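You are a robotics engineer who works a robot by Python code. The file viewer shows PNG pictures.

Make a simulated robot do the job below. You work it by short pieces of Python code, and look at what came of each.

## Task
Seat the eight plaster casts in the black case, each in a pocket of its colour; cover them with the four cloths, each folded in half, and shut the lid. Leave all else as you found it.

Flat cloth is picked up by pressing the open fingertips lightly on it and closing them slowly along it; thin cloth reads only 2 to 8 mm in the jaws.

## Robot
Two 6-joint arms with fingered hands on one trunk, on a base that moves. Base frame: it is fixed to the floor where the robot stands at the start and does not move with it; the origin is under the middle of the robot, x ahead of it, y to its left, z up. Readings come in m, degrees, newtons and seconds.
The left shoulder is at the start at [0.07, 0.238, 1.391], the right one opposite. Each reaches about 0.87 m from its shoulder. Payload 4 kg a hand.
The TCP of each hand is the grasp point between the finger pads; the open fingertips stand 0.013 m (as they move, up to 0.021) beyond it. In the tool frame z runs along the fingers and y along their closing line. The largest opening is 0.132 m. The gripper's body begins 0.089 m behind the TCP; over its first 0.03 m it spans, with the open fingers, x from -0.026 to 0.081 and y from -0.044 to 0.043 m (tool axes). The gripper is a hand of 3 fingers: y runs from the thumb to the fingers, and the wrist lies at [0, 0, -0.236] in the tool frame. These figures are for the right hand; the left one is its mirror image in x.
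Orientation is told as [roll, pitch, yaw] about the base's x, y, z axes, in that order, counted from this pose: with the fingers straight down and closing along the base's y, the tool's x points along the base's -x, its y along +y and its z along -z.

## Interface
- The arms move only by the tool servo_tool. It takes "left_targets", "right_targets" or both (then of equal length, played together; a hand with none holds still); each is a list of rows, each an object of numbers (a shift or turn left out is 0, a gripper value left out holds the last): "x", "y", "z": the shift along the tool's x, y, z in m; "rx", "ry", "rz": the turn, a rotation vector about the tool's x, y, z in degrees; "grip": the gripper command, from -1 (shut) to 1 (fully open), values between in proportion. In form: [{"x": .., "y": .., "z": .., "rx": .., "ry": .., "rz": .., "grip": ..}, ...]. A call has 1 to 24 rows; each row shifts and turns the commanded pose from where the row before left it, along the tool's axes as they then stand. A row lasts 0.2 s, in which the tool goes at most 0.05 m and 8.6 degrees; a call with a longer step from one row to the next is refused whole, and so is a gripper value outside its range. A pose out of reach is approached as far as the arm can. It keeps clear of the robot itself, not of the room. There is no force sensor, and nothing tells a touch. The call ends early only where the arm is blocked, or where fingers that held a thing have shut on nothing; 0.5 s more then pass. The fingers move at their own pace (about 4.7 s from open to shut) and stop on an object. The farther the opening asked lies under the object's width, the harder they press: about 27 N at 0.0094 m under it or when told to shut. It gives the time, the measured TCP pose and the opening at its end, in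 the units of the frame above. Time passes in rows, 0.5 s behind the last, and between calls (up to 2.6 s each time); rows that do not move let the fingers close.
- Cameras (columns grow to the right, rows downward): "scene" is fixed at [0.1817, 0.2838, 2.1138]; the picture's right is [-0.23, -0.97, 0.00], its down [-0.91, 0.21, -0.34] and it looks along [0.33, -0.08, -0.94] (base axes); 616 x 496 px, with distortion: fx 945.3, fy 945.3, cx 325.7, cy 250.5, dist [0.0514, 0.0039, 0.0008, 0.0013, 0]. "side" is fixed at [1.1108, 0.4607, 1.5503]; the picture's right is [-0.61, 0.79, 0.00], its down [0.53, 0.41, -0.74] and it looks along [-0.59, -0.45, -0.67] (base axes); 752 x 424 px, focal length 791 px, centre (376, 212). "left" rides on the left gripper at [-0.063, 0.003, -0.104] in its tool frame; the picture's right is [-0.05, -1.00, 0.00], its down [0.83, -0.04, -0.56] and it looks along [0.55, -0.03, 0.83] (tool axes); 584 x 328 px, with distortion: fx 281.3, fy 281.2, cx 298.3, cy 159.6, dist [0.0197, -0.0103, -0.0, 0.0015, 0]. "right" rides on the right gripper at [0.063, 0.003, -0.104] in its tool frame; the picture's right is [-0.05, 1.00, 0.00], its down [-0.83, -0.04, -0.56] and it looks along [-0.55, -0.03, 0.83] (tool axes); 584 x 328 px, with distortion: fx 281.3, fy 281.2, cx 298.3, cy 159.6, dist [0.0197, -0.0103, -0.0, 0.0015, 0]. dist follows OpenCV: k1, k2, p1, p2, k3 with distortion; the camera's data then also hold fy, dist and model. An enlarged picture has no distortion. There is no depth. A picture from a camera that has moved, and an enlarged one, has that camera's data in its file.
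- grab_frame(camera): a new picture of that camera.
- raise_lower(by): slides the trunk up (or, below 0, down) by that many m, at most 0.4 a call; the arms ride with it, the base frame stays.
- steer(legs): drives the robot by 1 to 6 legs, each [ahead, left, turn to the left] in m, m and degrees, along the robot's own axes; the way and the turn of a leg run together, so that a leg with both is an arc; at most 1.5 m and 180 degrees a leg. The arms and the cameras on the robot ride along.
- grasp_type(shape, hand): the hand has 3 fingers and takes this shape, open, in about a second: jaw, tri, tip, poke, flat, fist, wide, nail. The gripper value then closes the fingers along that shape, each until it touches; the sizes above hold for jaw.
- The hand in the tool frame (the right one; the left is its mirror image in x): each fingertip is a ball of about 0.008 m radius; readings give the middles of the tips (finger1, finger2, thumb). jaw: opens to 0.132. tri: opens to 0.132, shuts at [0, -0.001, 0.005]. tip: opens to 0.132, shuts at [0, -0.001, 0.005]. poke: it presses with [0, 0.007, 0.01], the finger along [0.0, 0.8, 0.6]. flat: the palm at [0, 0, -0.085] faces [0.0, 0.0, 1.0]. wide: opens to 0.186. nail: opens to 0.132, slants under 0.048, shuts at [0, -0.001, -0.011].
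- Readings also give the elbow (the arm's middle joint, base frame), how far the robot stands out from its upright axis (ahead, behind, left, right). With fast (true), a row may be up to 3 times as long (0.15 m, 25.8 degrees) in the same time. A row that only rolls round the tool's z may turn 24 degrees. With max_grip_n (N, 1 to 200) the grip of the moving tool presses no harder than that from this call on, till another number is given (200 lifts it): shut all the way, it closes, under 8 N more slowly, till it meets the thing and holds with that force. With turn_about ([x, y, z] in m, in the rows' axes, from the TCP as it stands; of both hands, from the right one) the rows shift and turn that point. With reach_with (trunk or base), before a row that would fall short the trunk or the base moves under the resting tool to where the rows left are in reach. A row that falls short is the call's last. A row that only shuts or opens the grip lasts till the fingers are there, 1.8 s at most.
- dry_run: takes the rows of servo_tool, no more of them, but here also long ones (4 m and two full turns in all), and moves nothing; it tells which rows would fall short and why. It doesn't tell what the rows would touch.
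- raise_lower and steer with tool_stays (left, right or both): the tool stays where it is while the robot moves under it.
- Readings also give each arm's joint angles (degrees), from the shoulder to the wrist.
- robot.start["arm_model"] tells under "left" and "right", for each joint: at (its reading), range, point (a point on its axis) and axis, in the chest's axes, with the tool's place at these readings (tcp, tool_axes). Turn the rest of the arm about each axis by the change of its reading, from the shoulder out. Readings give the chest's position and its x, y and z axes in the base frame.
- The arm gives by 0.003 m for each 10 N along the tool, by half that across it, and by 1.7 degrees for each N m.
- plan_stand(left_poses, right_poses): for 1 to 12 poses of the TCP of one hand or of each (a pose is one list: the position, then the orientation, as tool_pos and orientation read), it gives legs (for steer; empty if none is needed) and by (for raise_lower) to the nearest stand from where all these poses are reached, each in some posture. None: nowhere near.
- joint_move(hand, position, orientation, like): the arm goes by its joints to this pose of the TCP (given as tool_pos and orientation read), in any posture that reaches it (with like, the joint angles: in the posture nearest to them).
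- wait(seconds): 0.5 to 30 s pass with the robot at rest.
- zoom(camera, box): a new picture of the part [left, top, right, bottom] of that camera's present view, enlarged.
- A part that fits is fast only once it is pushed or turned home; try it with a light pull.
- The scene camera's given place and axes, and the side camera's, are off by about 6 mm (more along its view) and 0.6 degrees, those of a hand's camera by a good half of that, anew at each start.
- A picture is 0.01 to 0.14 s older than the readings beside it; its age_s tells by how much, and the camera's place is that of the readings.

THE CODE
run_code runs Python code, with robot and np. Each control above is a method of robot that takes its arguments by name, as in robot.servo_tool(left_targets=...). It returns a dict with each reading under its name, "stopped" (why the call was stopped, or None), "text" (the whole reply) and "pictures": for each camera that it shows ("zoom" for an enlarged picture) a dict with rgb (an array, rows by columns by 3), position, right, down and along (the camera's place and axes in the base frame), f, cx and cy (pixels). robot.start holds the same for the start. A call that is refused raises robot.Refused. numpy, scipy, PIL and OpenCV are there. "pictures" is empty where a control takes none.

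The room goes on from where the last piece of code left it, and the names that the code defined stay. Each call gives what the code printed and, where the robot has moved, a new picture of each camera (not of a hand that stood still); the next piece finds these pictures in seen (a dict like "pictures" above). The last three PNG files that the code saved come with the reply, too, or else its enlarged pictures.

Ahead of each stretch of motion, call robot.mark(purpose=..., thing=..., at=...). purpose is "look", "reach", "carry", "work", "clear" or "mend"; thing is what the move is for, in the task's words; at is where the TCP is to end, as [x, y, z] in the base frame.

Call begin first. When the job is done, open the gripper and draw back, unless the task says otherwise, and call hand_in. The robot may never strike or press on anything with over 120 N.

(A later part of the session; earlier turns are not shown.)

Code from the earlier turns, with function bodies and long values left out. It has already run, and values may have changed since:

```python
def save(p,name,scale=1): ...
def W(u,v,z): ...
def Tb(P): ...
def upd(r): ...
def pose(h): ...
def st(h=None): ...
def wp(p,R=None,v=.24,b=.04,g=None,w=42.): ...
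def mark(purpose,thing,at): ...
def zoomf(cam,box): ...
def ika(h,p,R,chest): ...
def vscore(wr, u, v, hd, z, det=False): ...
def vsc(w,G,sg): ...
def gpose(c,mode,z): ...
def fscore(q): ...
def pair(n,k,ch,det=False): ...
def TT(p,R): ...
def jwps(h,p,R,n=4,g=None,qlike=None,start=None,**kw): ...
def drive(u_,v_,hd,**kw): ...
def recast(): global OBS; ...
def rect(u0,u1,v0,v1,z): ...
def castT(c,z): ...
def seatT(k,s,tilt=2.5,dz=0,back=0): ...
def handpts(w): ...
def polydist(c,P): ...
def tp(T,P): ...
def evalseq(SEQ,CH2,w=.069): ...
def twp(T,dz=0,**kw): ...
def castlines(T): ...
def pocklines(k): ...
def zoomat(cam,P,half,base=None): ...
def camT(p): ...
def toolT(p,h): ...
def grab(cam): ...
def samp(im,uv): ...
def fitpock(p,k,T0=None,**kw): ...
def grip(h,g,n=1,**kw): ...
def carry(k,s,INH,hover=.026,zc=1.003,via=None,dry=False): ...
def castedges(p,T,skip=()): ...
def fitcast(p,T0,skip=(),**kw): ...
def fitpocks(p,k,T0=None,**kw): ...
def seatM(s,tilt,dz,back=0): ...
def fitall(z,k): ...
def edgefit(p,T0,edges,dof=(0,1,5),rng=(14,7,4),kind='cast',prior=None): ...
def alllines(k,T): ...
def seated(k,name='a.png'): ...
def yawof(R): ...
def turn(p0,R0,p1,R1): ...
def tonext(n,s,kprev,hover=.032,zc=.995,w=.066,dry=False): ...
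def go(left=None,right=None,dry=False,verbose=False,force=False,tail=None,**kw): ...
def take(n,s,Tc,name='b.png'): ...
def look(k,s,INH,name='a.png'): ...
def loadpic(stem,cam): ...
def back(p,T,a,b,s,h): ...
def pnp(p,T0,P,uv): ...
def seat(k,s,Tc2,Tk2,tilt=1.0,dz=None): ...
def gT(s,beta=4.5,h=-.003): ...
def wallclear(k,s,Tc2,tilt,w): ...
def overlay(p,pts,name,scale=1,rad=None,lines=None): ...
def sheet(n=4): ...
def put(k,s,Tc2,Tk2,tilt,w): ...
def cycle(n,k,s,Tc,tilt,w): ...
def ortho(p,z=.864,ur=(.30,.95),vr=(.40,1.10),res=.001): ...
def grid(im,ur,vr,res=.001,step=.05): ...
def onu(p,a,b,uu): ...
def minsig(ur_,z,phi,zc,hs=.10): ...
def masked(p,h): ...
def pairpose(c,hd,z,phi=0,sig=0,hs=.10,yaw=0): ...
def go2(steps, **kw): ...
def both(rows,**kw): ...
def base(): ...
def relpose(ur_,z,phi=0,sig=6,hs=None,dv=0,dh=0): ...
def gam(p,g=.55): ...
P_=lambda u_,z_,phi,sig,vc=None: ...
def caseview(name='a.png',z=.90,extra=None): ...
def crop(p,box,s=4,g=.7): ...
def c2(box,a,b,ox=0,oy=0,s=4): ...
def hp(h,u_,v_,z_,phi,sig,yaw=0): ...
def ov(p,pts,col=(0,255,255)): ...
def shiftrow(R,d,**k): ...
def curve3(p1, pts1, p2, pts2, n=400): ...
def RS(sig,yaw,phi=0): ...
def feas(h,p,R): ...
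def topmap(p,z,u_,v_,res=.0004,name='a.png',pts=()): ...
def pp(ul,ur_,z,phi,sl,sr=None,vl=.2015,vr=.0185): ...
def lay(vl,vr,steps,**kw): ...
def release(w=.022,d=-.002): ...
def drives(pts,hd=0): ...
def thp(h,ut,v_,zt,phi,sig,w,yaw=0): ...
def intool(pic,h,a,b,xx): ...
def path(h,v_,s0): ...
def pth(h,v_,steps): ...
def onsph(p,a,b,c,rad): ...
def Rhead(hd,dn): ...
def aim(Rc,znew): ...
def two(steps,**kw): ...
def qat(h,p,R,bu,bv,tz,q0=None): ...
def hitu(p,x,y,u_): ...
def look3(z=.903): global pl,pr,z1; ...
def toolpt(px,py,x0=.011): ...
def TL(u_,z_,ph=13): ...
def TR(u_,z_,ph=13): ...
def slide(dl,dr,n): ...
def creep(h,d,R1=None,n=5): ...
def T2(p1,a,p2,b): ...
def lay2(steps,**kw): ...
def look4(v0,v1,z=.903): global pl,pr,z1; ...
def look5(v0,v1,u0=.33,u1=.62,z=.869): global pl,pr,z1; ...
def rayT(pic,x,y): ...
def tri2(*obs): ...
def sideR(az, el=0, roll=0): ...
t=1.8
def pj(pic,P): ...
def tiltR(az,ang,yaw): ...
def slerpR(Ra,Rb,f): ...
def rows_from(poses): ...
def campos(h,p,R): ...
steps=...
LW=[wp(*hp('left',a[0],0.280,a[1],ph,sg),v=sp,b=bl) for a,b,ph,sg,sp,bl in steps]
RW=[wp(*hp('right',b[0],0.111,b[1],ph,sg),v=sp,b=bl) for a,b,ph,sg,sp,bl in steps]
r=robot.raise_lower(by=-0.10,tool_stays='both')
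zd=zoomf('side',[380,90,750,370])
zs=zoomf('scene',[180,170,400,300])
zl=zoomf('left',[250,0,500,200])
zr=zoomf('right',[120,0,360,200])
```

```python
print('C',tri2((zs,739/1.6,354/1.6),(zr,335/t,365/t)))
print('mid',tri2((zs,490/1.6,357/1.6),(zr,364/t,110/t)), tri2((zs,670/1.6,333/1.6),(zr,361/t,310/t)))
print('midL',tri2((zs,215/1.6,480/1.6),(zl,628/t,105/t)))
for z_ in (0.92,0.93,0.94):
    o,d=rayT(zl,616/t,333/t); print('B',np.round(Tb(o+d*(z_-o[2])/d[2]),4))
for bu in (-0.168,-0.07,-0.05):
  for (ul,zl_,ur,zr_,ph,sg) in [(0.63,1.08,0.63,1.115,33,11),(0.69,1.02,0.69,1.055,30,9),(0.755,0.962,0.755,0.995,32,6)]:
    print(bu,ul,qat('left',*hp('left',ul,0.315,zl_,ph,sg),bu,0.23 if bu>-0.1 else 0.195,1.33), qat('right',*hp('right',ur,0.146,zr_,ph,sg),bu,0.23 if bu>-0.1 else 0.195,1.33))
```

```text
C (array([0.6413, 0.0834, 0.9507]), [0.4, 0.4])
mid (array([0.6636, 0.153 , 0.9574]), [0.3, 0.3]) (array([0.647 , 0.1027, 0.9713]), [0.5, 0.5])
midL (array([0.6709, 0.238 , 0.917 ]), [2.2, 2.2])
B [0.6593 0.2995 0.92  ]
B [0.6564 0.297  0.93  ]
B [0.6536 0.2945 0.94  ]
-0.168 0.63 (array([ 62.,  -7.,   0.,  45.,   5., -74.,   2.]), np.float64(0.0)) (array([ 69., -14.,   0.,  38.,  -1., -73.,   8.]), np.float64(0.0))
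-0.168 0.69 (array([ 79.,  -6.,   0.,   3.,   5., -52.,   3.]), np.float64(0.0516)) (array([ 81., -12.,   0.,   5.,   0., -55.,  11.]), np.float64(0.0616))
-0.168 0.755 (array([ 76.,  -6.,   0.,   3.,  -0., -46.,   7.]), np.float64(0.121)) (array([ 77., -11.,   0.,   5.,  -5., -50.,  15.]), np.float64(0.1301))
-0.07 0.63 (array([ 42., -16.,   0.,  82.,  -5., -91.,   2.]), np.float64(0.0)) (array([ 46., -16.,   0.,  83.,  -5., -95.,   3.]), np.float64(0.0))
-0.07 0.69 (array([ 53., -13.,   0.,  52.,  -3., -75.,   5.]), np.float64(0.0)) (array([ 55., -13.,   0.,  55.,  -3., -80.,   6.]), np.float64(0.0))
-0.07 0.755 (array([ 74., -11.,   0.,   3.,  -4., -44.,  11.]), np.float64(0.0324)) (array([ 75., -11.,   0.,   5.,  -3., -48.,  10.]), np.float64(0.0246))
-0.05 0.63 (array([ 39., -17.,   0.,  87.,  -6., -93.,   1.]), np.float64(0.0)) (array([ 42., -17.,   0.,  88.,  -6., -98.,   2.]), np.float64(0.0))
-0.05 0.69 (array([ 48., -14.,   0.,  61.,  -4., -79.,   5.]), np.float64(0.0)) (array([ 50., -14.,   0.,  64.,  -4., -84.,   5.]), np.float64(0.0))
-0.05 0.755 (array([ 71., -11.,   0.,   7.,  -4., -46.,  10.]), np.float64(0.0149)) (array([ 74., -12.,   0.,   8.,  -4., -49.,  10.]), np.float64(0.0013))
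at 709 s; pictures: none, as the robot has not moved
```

```python
mark('carry','white cloth',W(0.646,0.146,1.095))
go(left=[wp(*hp('left',0.645,0.314,1.085,36,11),v=.08,b=.01),wp(*hp('left',0.646,0.315,1.062,36,12),v=.06)],
   right=[wp(*hp('right',0.645,0.145,1.118,36,11),v=.08,b=.01),wp(*hp('right',0.646,0.146,1.095,36,12),v=.06)])
print(qat('left',*pose('left'),-0.065,0.23,1.33),qat('right',*pose('right'),-0.065,0.23,1.33))
drive(-0.065,0.23,0,tool_stays='both'); st()
zs=zoomf('scene',[130,170,400,330]); save(zs,'z1.png',1.6)
zl=zoomf('left',[250,0,500,200]); save(zl,'z2.png',1.8)
zr=zoomf('right',[120,0,360,200]); save(zr,'z3.png',1.8)
```

```text
left 5 rows; ik err 0.0000 margin 13 q2min -10 q4min 37 |q6|min 64 step 3 shelf 0.123 end [ 63.  -7.   0.  38.   7. -65.   0.]
right 5 rows; ik err 0.0000 margin 9 q2min -14 q4min 32 |q6|min 64 step 1 shelf 0.103 end [ 69. -13.   0.  32.   1. -64.   7.]
left at [0.6459 0.3151 1.0615] err mm [-0.1  0.1 -0.5] w 0.0 t 711.5
right at [0.6446 0.1459 1.0963] err mm [-1.4 -0.1  1.3] w 0.0 t 711.5
(array([ 40., -15.,   0.,  80.,  -3., -84.,   1.]), np.float64(0.0)) (array([ 43., -15.,   0.,  82.,  -3., -89.,   2.]), np.float64(0.0))
leg [0.1031, 0.0354, 0.1] now [-0.0704  0.2294] 0.3 t 714.9
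left T [0.6446 0.313  1.0612] ori [36.4, -9.4, -89.7] w 0.0 q [39.7, -15.9, 0.0, 81.0, -4.2, -84.6, 1.2]
right T [0.6427 0.1438 1.0955] ori [36.3, 9.6, -75.6] w 0.0 q [42.3, -15.0, 0.0, 83.5, -3.0, -89.8, 1.6]
t 714.9 base [-0.0986, 0.2188, 7.5] chest [-0.0932, 0.2214, 1.3319]
at 716 s; pictures: scene, right, left, side, z1.png, z2.png, z3.png
```

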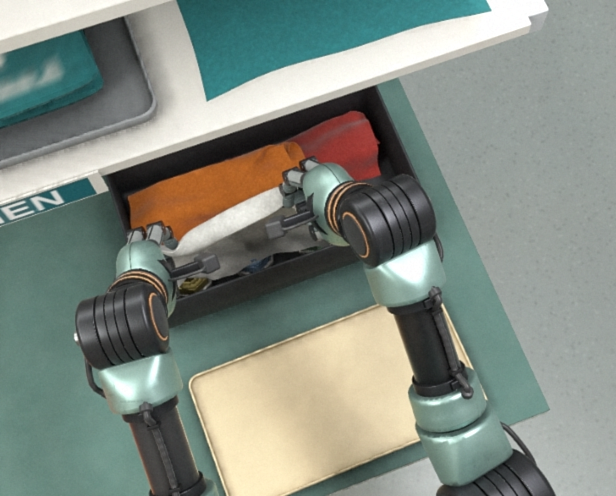

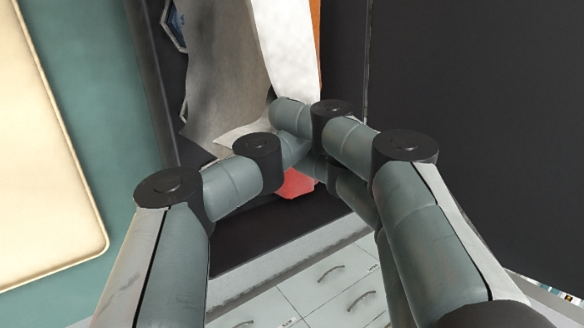

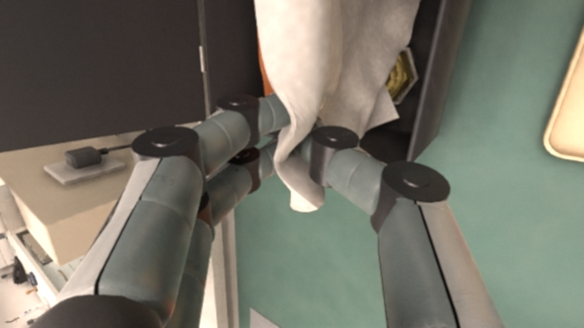

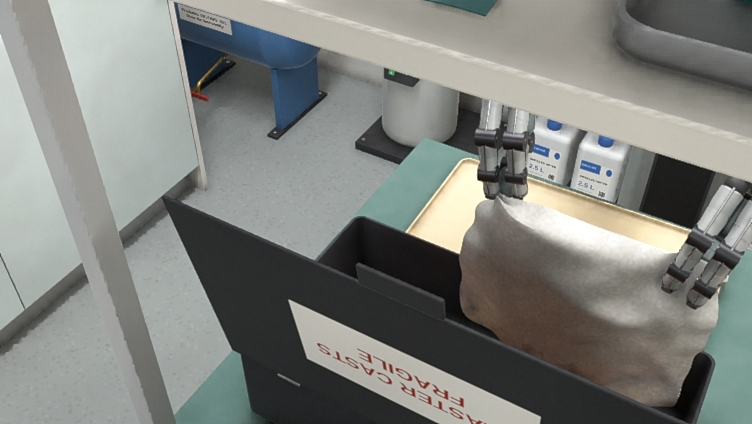

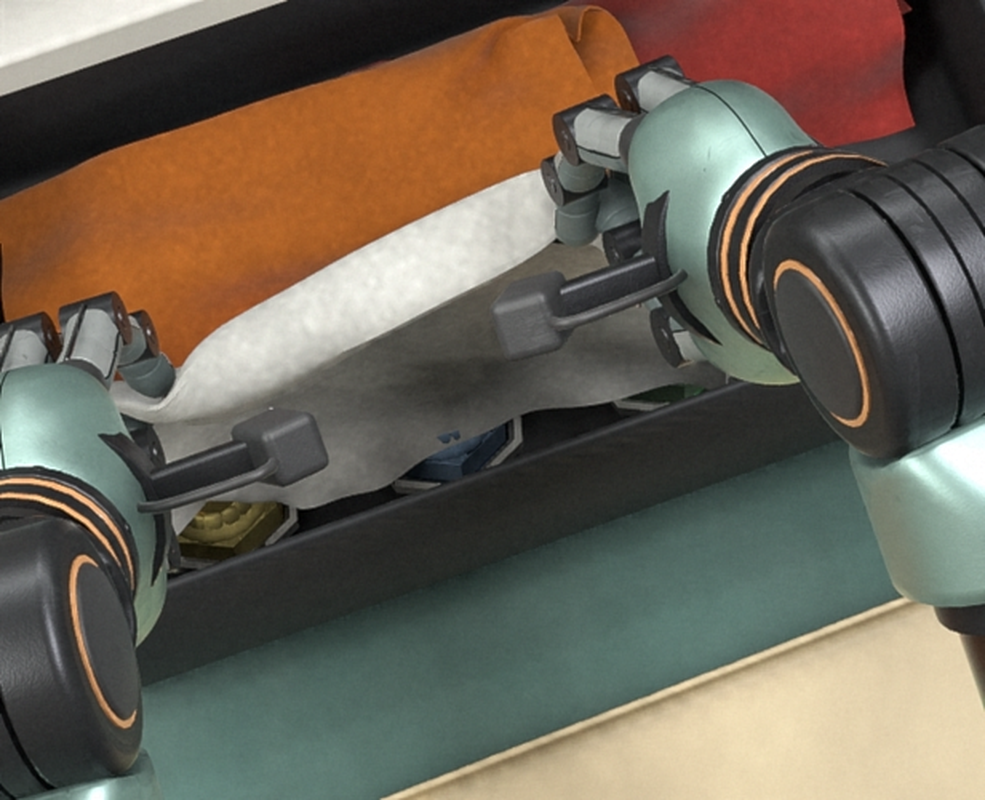

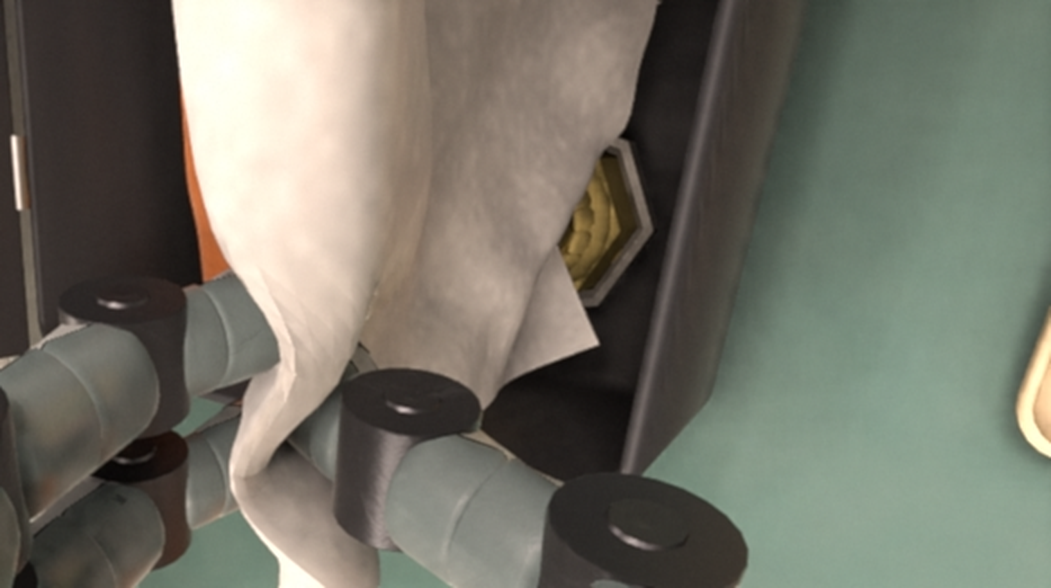

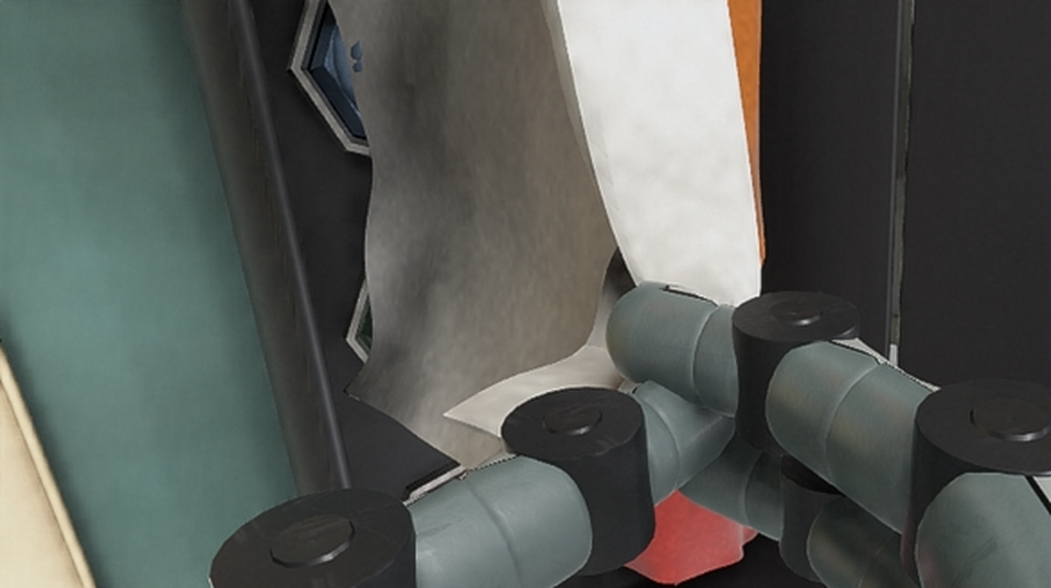

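```python
mark('work','white cloth',W(0.712,0.146,1.02))
go(left=[wp(*hp('left',0.652,0.315,1.033,34,11),v=.06,b=.02),wp(*hp('left',0.708,0.315,0.988,25,8),v=.07)],
   right=[wp(*hp('right',0.652,0.146,1.067,34,11),v=.06,b=.02),wp(*hp('right',0.708,0.146,1.022,25,8),v=.07)])
print(qat('left',*pose('left'),0.055,0.23,1.33),qat('right',*pose('right'),0.055,0.23,1.33))
zs=zoomf('scene',[130,150,400,330]); save(zs,'z1.png',1.6)
zl=zoomf('left',[220,0,540,230]); save(zl,'z2.png',1.8)
zr=zoomf('right',[60,0,380,230]); save(zr,'z3.png',1.8)
```

```text
left 8 rows; ik err 0.0000 margin 8 q2min -15 q4min 25 |q6|min 64 step 14 shelf 0.143 end [ 65. -11.   0.  25.  -1. -64.   7.]
right 8 rows; ik err 0.0000 margin 8 q2min -15 q4min 33 |q6|min 72 step 11 shelf 0.113 end [ 64. -11.   0.  33.  -1. -72.   8.]
left at [0.7095 0.3148 0.9881] err mm [ 1.5 -0.2  0.1] w 0.0 t 719.2
right at [0.7098 0.1466 1.0216] err mm [ 1.8  0.6 -0.4] w 0.0 t 719.2
(array([ 32., -18.,   0.,  83., -10., -90.,   2.]), np.float64(0.0)) (array([ 35., -19.,   0.,  86., -10., -95.,   2.]), np.float64(0.0))
at 720 s; pictures: scene, right, left, side, z1.png, z2.png, z3.png
```

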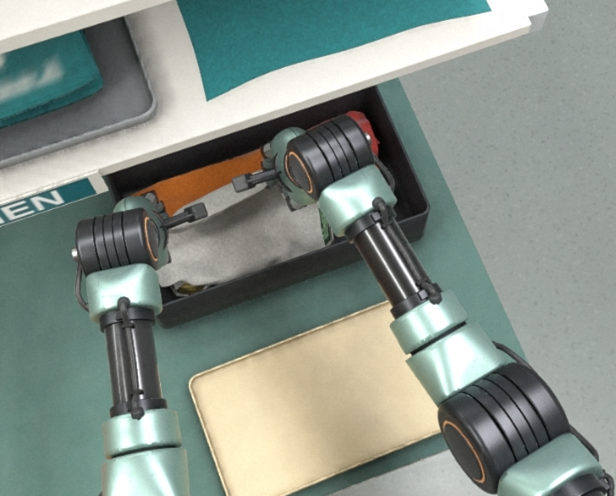

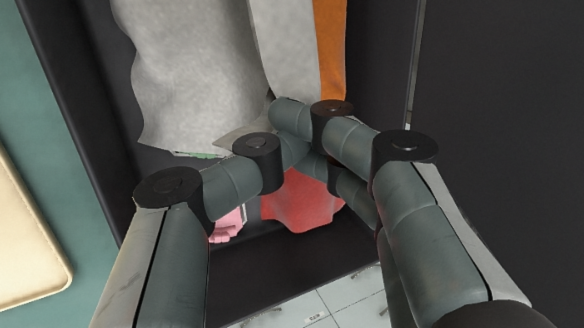

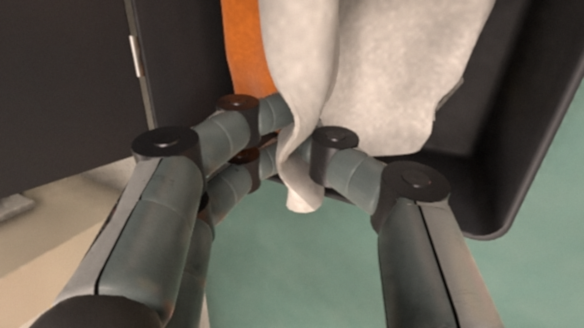

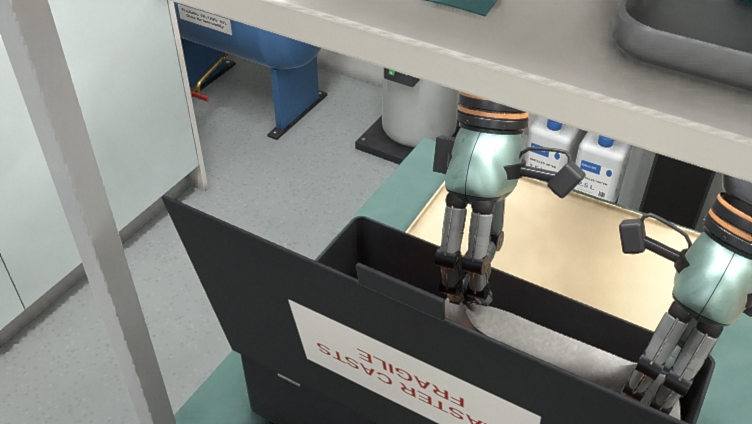

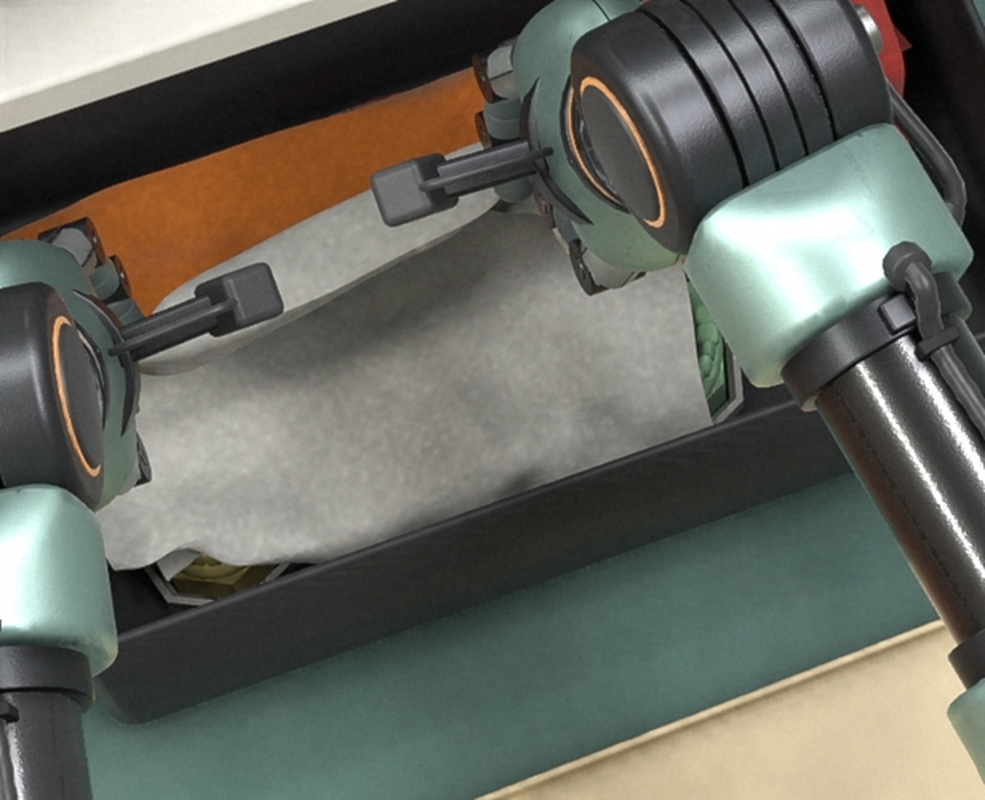

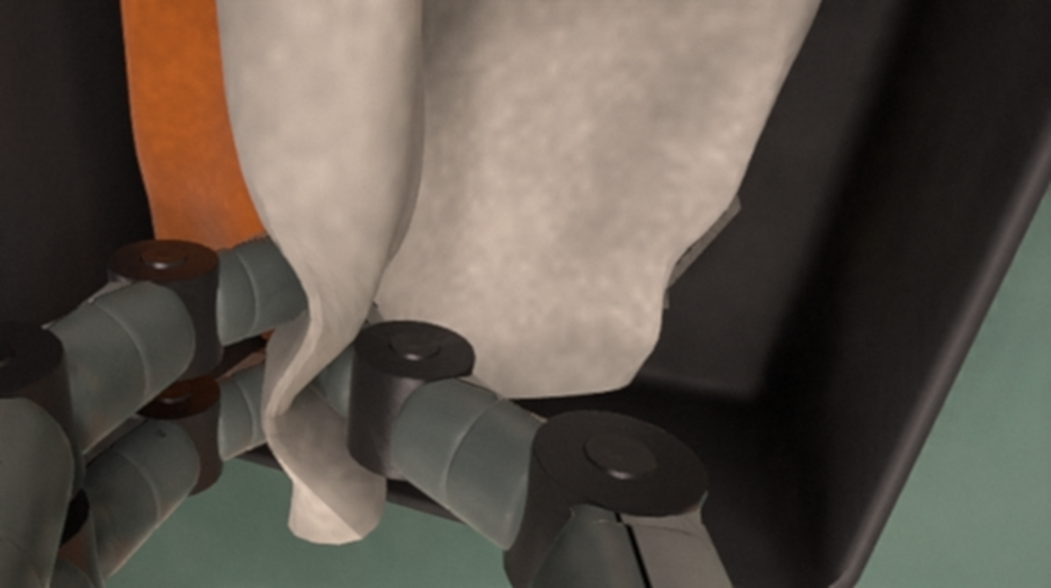

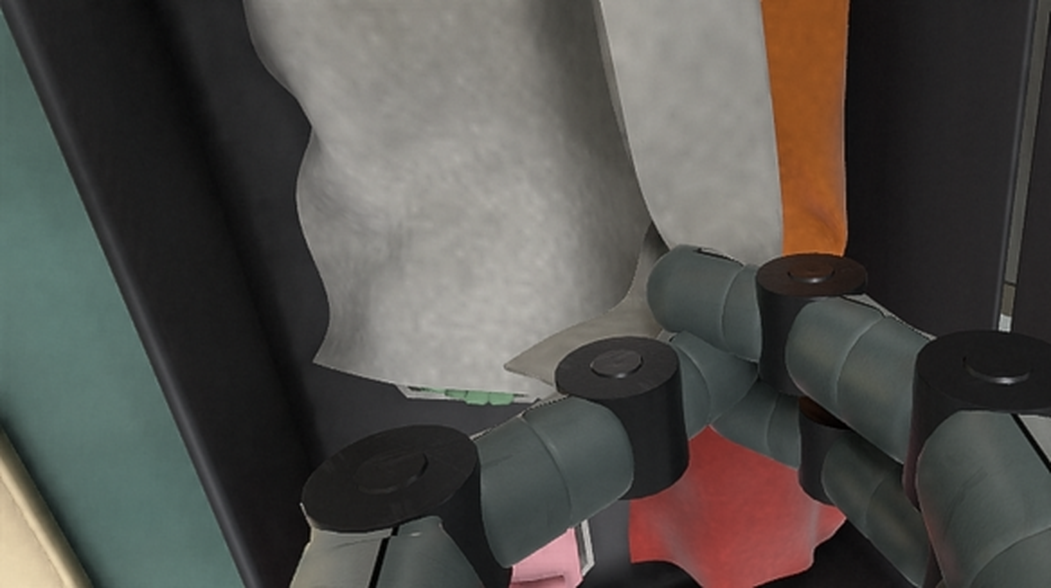

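```python
zs2=zoomf('scene',[150,255,230,315]); save(zs2,'z1.png',1.6)
zl2=zoomf('left',[370,40,500,170]); save(zl2,'z2.png',1.8)
def onzT(pic,x,y,z_):
    o,d=rayT(pic,x,y); return np.round(Tb(o+d*(z_-o[2])/d[2]),4)
for nm,p in [('Cc',(313,362)),('h1',(297,190)),('h2',(245,10)),('side',(500,393))]: print(nm,onzT(zr,p[0]/t,p[1]/t,0.903))
for nm,p in [('Bc',(628,386)),('h1',(665,290)),('h2',(738,195)),('h3',(820,0)),('side',(515,398))]: print(nm,onzT(zl,p[0]/t,p[1]/t,0.905))
```

```text
Cc [0.6303 0.1202 0.903 ]
h1 [0.6391 0.167  0.903 ]
h2 [0.6395 0.2084 0.903 ]
side [0.6789 0.099  0.903 ]
Bc [0.6582 0.3396 0.905 ]
h1 [0.6555 0.3136 0.905 ]
h2 [0.6461 0.2903 0.905 ]
h3 [0.6419 0.2525 0.905 ]
side [0.6855 0.3496 0.905 ]
at 724 s; pictures: z1.png, z2.png
```

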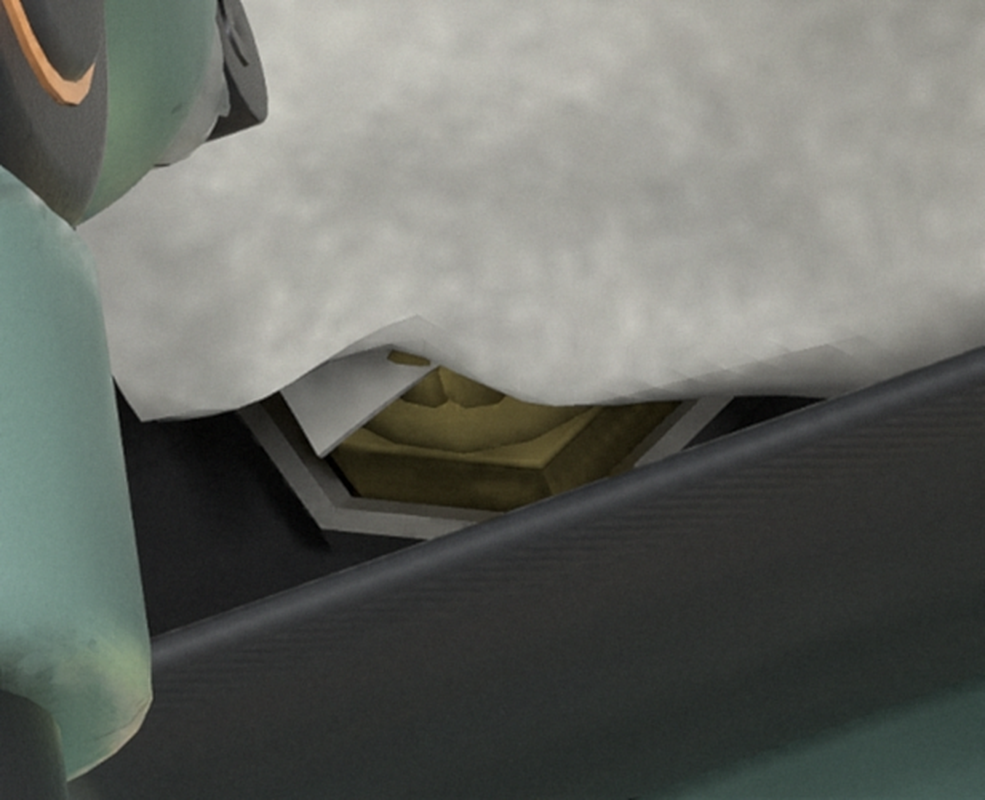

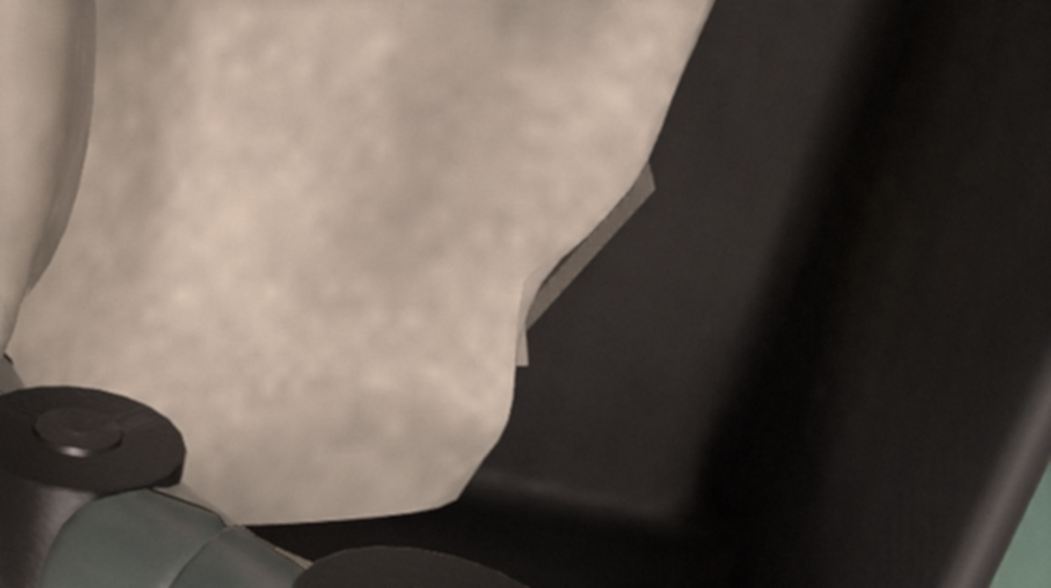

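```python
for bu in (0.02,0.03,0.04):
    print(bu,qat('left',*pose('left'),bu,0.23,1.33),qat('right',*pose('right'),bu,0.23,1.33))
    for (ul,zl_,ur,zr_,ph,sg) in [(0.745,0.962,0.75,0.995,22,6),(0.715,0.948,0.69,0.94,5,5),(0.71,0.948,0.685,0.94,0,5),(0.70,1.0,0.68,0.99,0,5)]:
        print('   ',ul,qat('left',*hp('left',ul,0.315,zl_,ph,sg),bu,0.23,1.33), qat('right',*hp('right',ur,0.146,zr_,ph,sg),bu,0.23,1.33))
```

```text
0.02 (array([ 39., -16.,   0.,  73.,  -7., -86.,   4.]), np.float64(0.0)) (array([ 41., -16.,   0.,  75.,  -8., -91.,   4.]), np.float64(0.0))
    0.745 (array([ 49., -14.,   0.,  51.,  -6., -78.,   7.]), np.float64(0.0)) (array([ 51., -14.,   0.,  53.,  -6., -83.,   8.]), np.float64(0.0))
    0.715 (array([ 64., -12.,   0.,  24.,  -1., -83.,  11.]), np.float64(0.0)) (array([ 53., -13.,   0.,  44.,  -4., -92.,  10.]), np.float64(0.0))
    0.71 (array([ 74., -12.,   0.,   6.,   2., -79.,  11.]), np.float64(0.0147)) (array([ 58., -13.,   0.,  33.,  -2., -92.,  11.]), np.float64(0.0))
    0.7 (array([ 66., -13.,   0.,  30.,  -0., -95.,  11.]), np.float64(0.0)) (array([  57.,  -13.,    0.,   45.,   -2., -102.,   11.]), np.float64(0.0))
0.03 (array([ 37., -17.,   0.,  76.,  -8., -88.,   4.]), np.float64(0.0)) (array([ 39., -17.,   0.,  78.,  -8., -92.,   4.]), np.float64(0.0))
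    0.745 (array([ 46., -14.,   0.,  56.,  -7., -80.,   7.]), np.float64(0.0)) (array([ 49., -14.,   0.,  58.,  -7., -85.,   7.]), np.float64(0.0))
    0.715 (array([ 59., -13.,   0.,  34.,  -3., -88.,  10.]), np.float64(0.0)) (array([ 49., -14.,   0.,  50.,  -5., -94.,   9.]), np.float64(0.0))
    0.71 (array([ 72., -12.,   0.,   9.,   1., -80.,  11.]), np.float64(0.0012)) (array([ 54., -13.,   0.,  41.,  -3., -95.,  11.]), np.float64(0.0))
    0.7 (array([  61.,  -13.,    0.,   39.,   -1., -100.,   11.]), np.float64(0.0)) (array([  54.,  -14.,    0.,   50.,   -3., -104.,   11.]), np.float64(0.0))
0.04 (array([ 35., -17.,   0.,  79.,  -9., -89.,   3.]), np.float64(0.0)) (array([ 37., -18.,   0.,  81.,  -9., -94.,   3.]), np.float64(0.0))
    0.745 (array([ 44., -15.,   0.,  60.,  -8., -82.,   6.]), np.float64(0.0)) (array([ 46., -15.,   0.,  62.,  -8., -86.,   7.]), np.float64(0.0))
    0.715 (array([ 55., -13.,   0.,  42.,  -4., -91.,  10.]), np.float64(0.0)) (array([ 47., -14.,   0.,  54.,  -6., -96.,   9.]), np.float64(0.0))
    0.71 (array([ 61., -13.,   0.,  30.,  -1., -90.,  11.]), np.float64(0.0)) (array([ 51., -14.,   0.,  47.,  -4., -98.,  10.]), np.float64(0.0))
    0.7 (array([  58.,  -14.,    0.,   45.,   -2., -103.,   11.]), np.float64(0.0)) (array([  52.,  -14.,    0.,   55.,   -4., -106.,   10.]), np.float64(0.0))
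at 724 s; pictures: none, as the robot has not moved
```

```python
mark('work','white cloth',W(0.748,0.146,0.997))
drive(0.027,0.23,0,tool_stays='both'); st()
go(left=[wp(*hp('left',0.745,0.314,0.966,22,6),v=.06)],right=[wp(*hp('right',0.745,0.145,0.998,22,6),v=.06)])
zs=zoomf('scene',[130,130,400,330]); save(zs,'z1.png',1.6)
zl=zoomf('left',[180,0,584,260]); save(zl,'z2.png',1.8)
zr=zoomf('right',[0,0,404,260]); save(zr,'z3.png',1.8)
```

```text
leg [0.0975, 0.0003, -0.3] now [0.0049 0.2301] -0.1 t 726.2
left T [0.7068 0.3146 0.9883] ori [25.4, -7.2, -86.4] w 0.0 q [40.5, -15.2, 0.0, 70.1, -6.7, -85.1, 4.4]
right T [0.7074 0.1455 1.0215] ori [25.3, 7.4, -79.6] w 0.0 q [42.9, -15.6, 0.0, 72.1, -6.8, -89.6, 4.9]
t 726.2 base [-0.024, 0.2289, 7.1] chest [-0.018, 0.2309, 1.3319]
left 4 rows; ik err 0.0000 margin 9 q2min -14 q4min 44 |q6|min 75 step 7 shelf 0.159 end [ 53. -13.   0.  44.  -5. -75.   8.]
right 4 rows; ik err 0.0000 margin 8 q2min -15 q4min 48 |q6|min 80 step 6 shelf 0.126 end [ 54. -14.   0.  48.  -6. -80.   8.]
left at [0.7451 0.3139 0.9659] err mm [ 0.1 -0.1 -0.1] w 0.0 t 728.4
right at [0.7458 0.1455 0.999 ] err mm [0.8 0.5 1. ] w 0.0 t 728.4
at 729 s; pictures: scene, right, left, side, z1.png, z2.png, z3.png
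```

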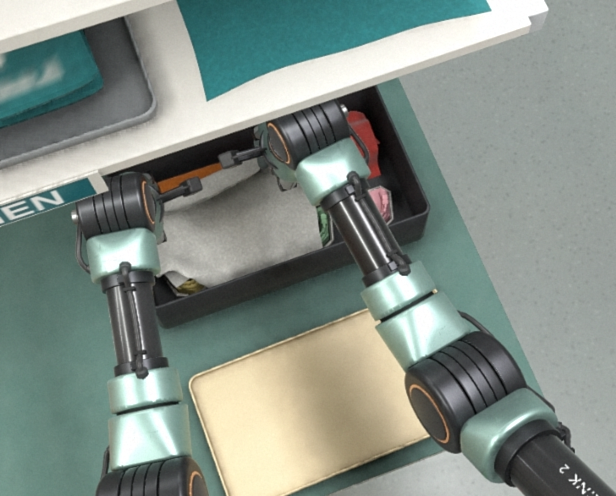

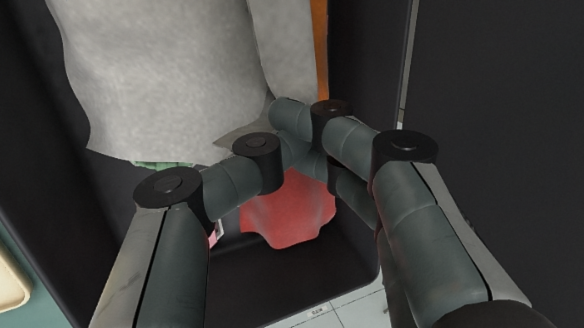

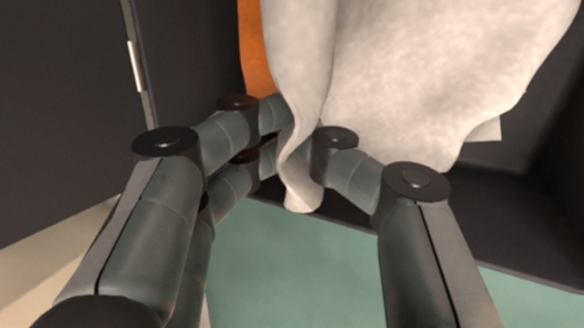

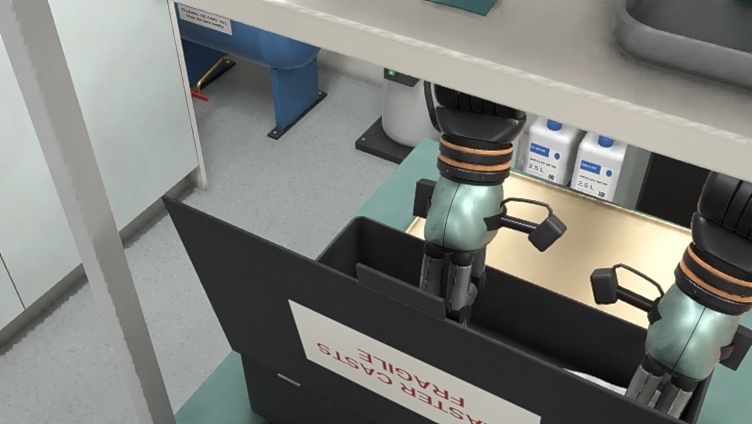

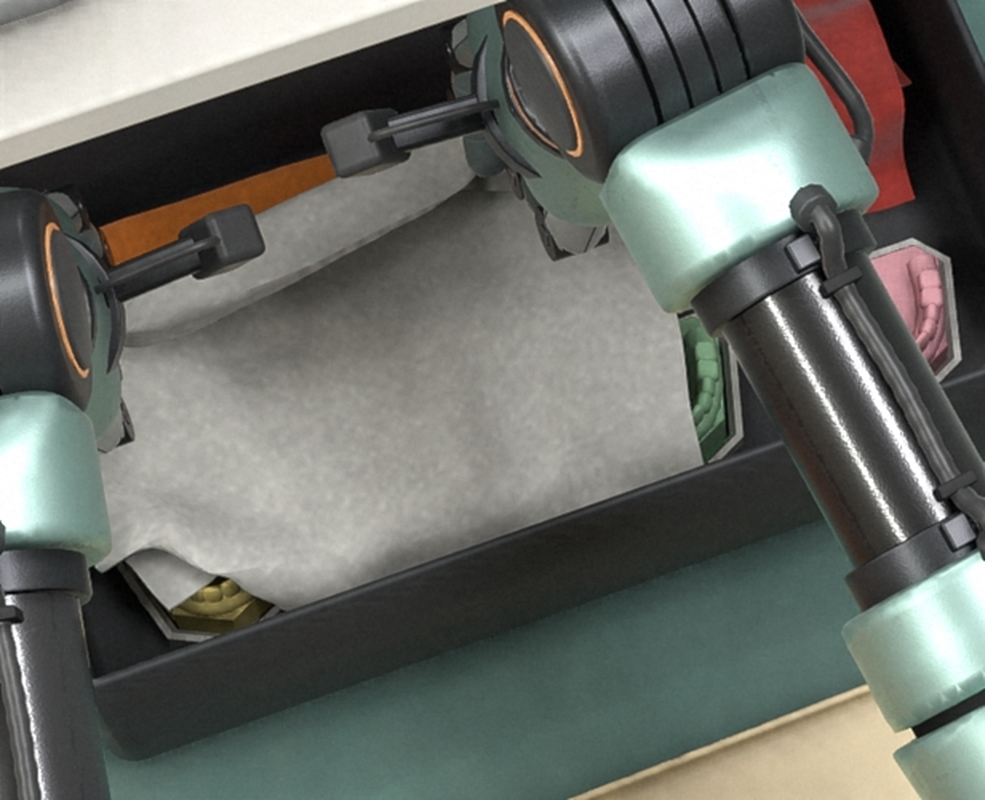

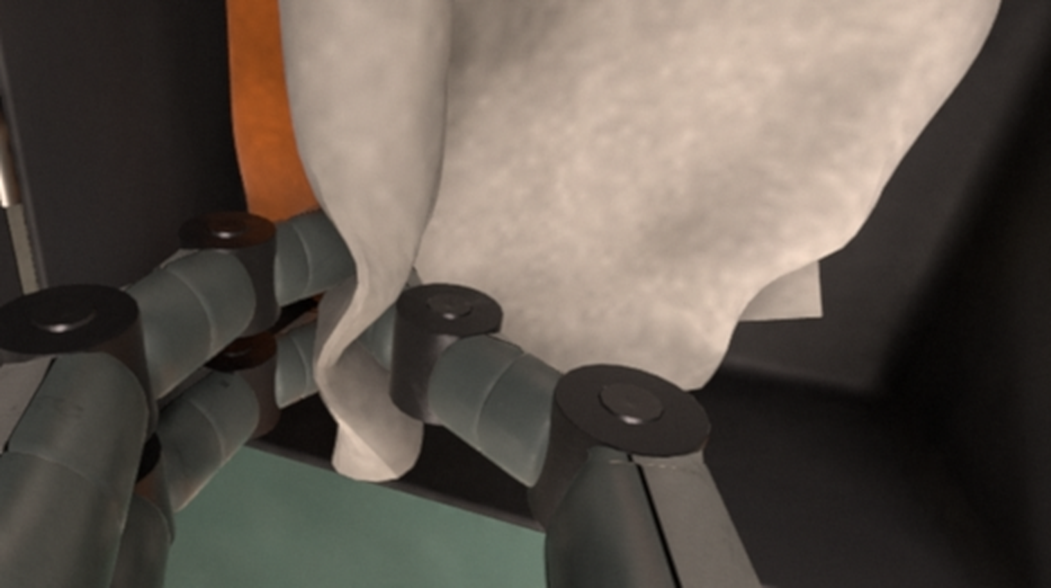

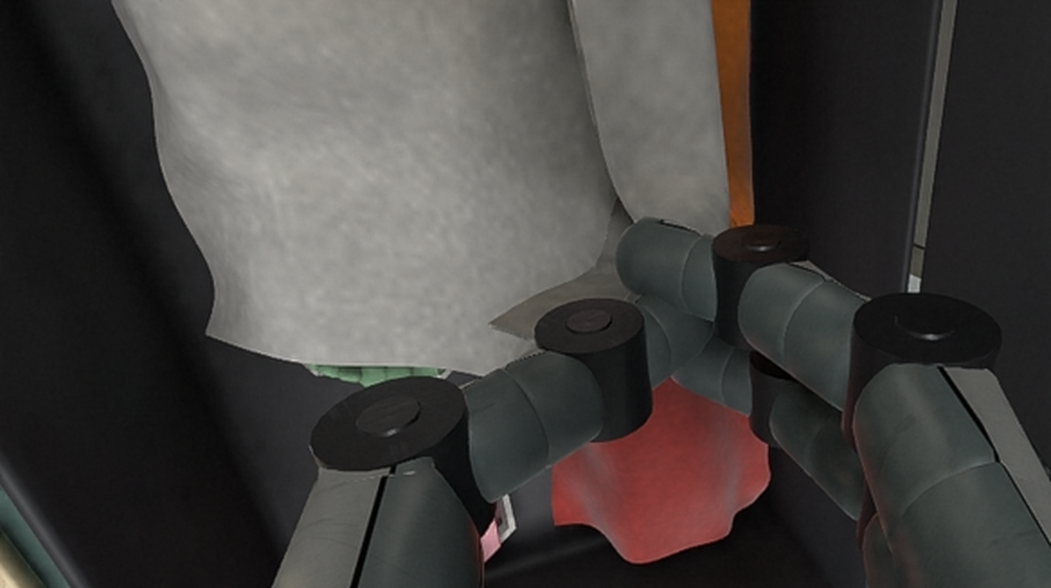

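```python
mark('work','white cloth',W(0.765,0.145,0.98))
go(left=[wp(*hp('left',0.743,0.314,0.960,22,6),v=.05)],right=[wp(*hp('right',0.741,0.145,0.982,22,6),v=.05)])
drive(0.031,0.23,0); st()
zs=zoomf('scene',[130,130,400,330]); save(zs,'z1.png',1.6)
zl=zoomf('left',[180,0,584,260]); save(zl,'z2.png',1.8)
zr=zoomf('right',[0,0,404,260]); save(zr,'z3.png',1.8)
```

```text
left 2 rows; ik err 0.0000 margin 10 q2min -13 q4min 44 |q6|min 75 step 0 shelf 0.174 end [ 53. -13.   0.  44.  -5. -75.   8.]
right 2 rows; ik err 0.0000 margin 9 q2min -14 q4min 48 |q6|min 79 step 1 shelf 0.147 end [ 53. -14.   0.  48.  -6. -79.   8.]
left at [0.7425 0.3138 0.9598] err mm [-0.5 -0.2 -0.2] w 0.0 t 729.6
right at [0.7403 0.1444 0.9814] err mm [-0.7 -0.6 -0.6] w 0.0 t 729.6
leg [0.0263, -0.0001, 0.1] now [0.0314 0.2302] -0.1 t 731.2
left T [0.771  0.315  0.9589] ori [22.1, -5.4, -84.9] w 0.0 q [51.5, -13.4, 0.0, 46.7, -6.1, -75.9, 8.1]
right T [0.7688 0.1451 0.9807] ori [21.8, 5.7, -80.5] w 0.0 q [51.8, -13.5, 0.0, 50.2, -5.6, -80.0, 7.6]
t 731.2 base [0.0023, 0.2323, 7.1] chest [0.01, 0.2342, 1.3318]
at 732 s; pictures: scene, right, left, side, z1.png, z2.png, z3.png
```

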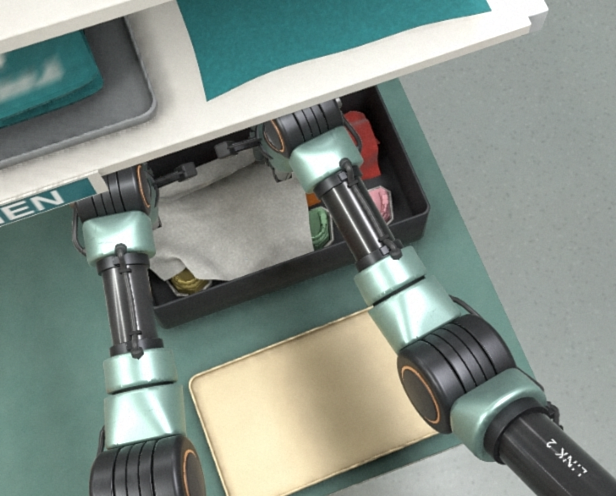

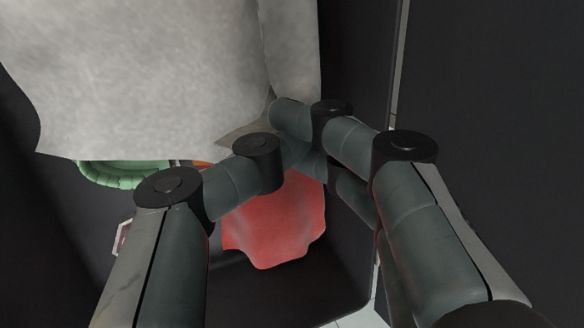

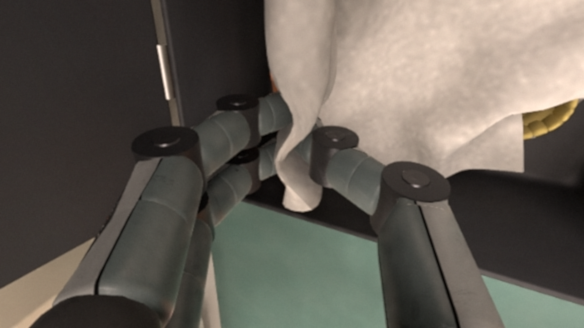

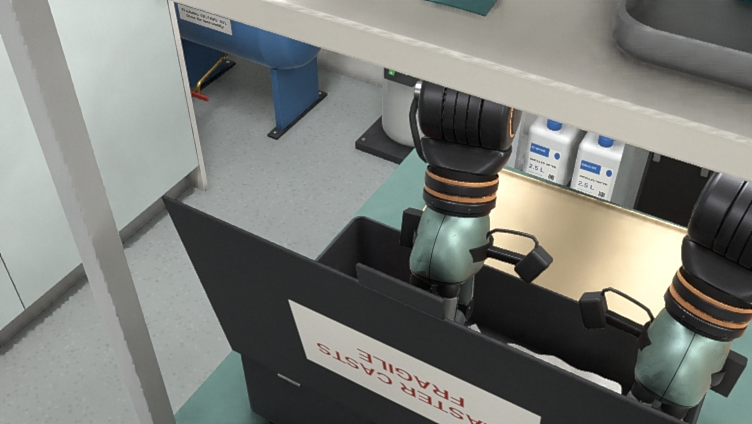

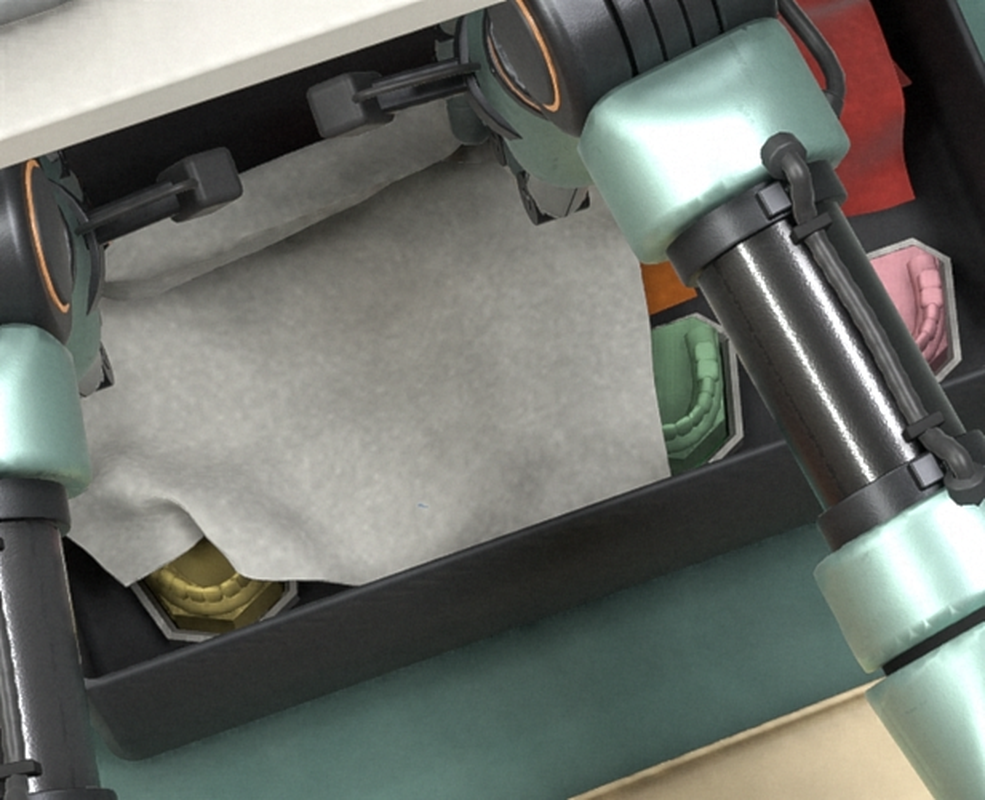

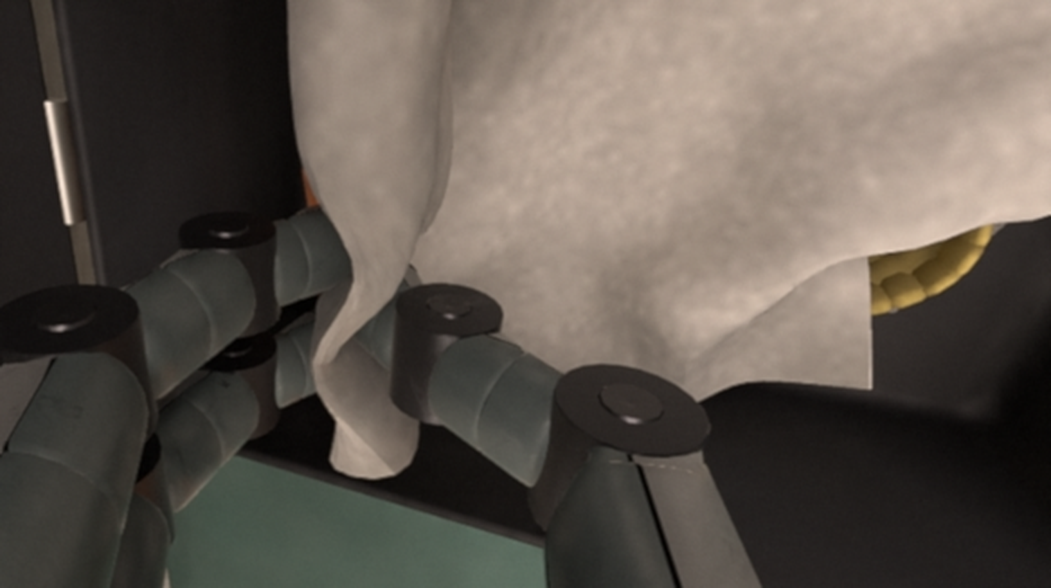

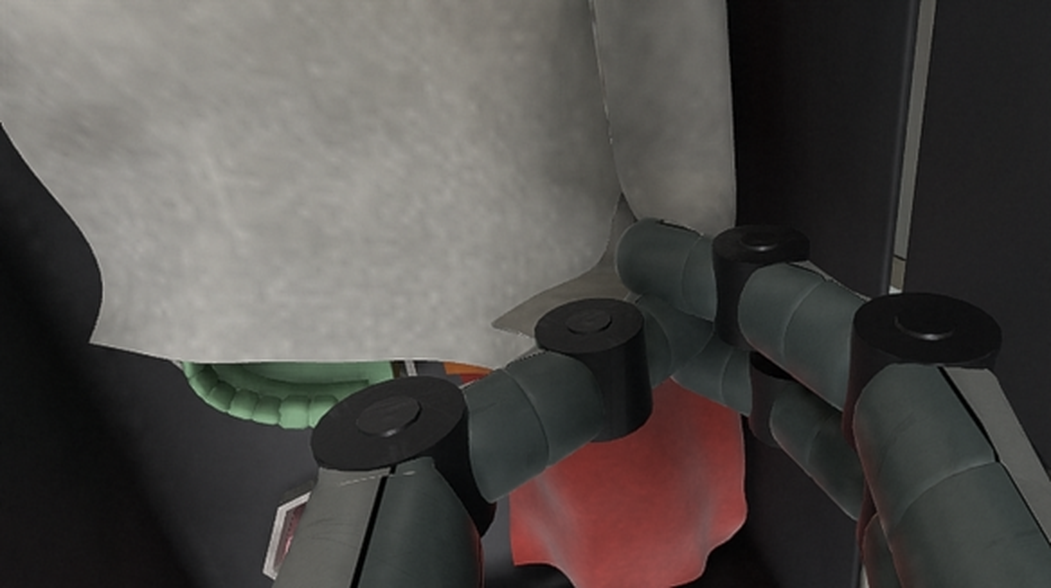

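```python
mark('work','white cloth',W(0.692,0.149,0.94))
go(left=[wp(*hp('left',0.762,0.314,0.950,22,6),v=.03,b=.01),wp(*hp('left',0.750,0.314,0.946,18,6),v=.03,b=.01),wp(*hp('left',0.738,0.313,0.945,12,6),v=.03)],
   right=[wp(*hp('right',0.742,0.147,0.966,22,6),v=.06,b=.01),wp(*hp('right',0.712,0.148,0.955,16,6),v=.06,b=.01),wp(*hp('right',0.692,0.149,0.942,10,6),v=.05)])
zs=zoomf('scene',[130,130,400,330]); save(zs,'z1.png',1.6)
zl=zoomf('left',[100,0,584,280]); save(zl,'z2.png',1.8)
zr=zoomf('right',[0,0,484,280]); save(zr,'z3.png',1.8)
```

```text
left 8 rows; ik err 0.0000 margin 10 q2min -13 q4min 40 |q6|min 75 step 3 shelf 0.180 end [ 55. -13.   0.  40.  -3. -82.   9.]
right 8 rows; ik err 0.0000 margin 8 q2min -15 q4min 52 |q6|min 80 step 4 shelf 0.161 end [ 44. -15.   0.  59.  -7. -93.   8.]
left at [0.7369 0.3129 0.9459] err mm [-1.1 -0.1  0.9] w 0.0 t 733.8
right at [0.6899 0.1484 0.9431] err mm [-2.1 -0.6  1.1] w 0.0 t 733.8
at 735 s; pictures: scene, right, left, side, z1.png, z2.png, z3.png
```

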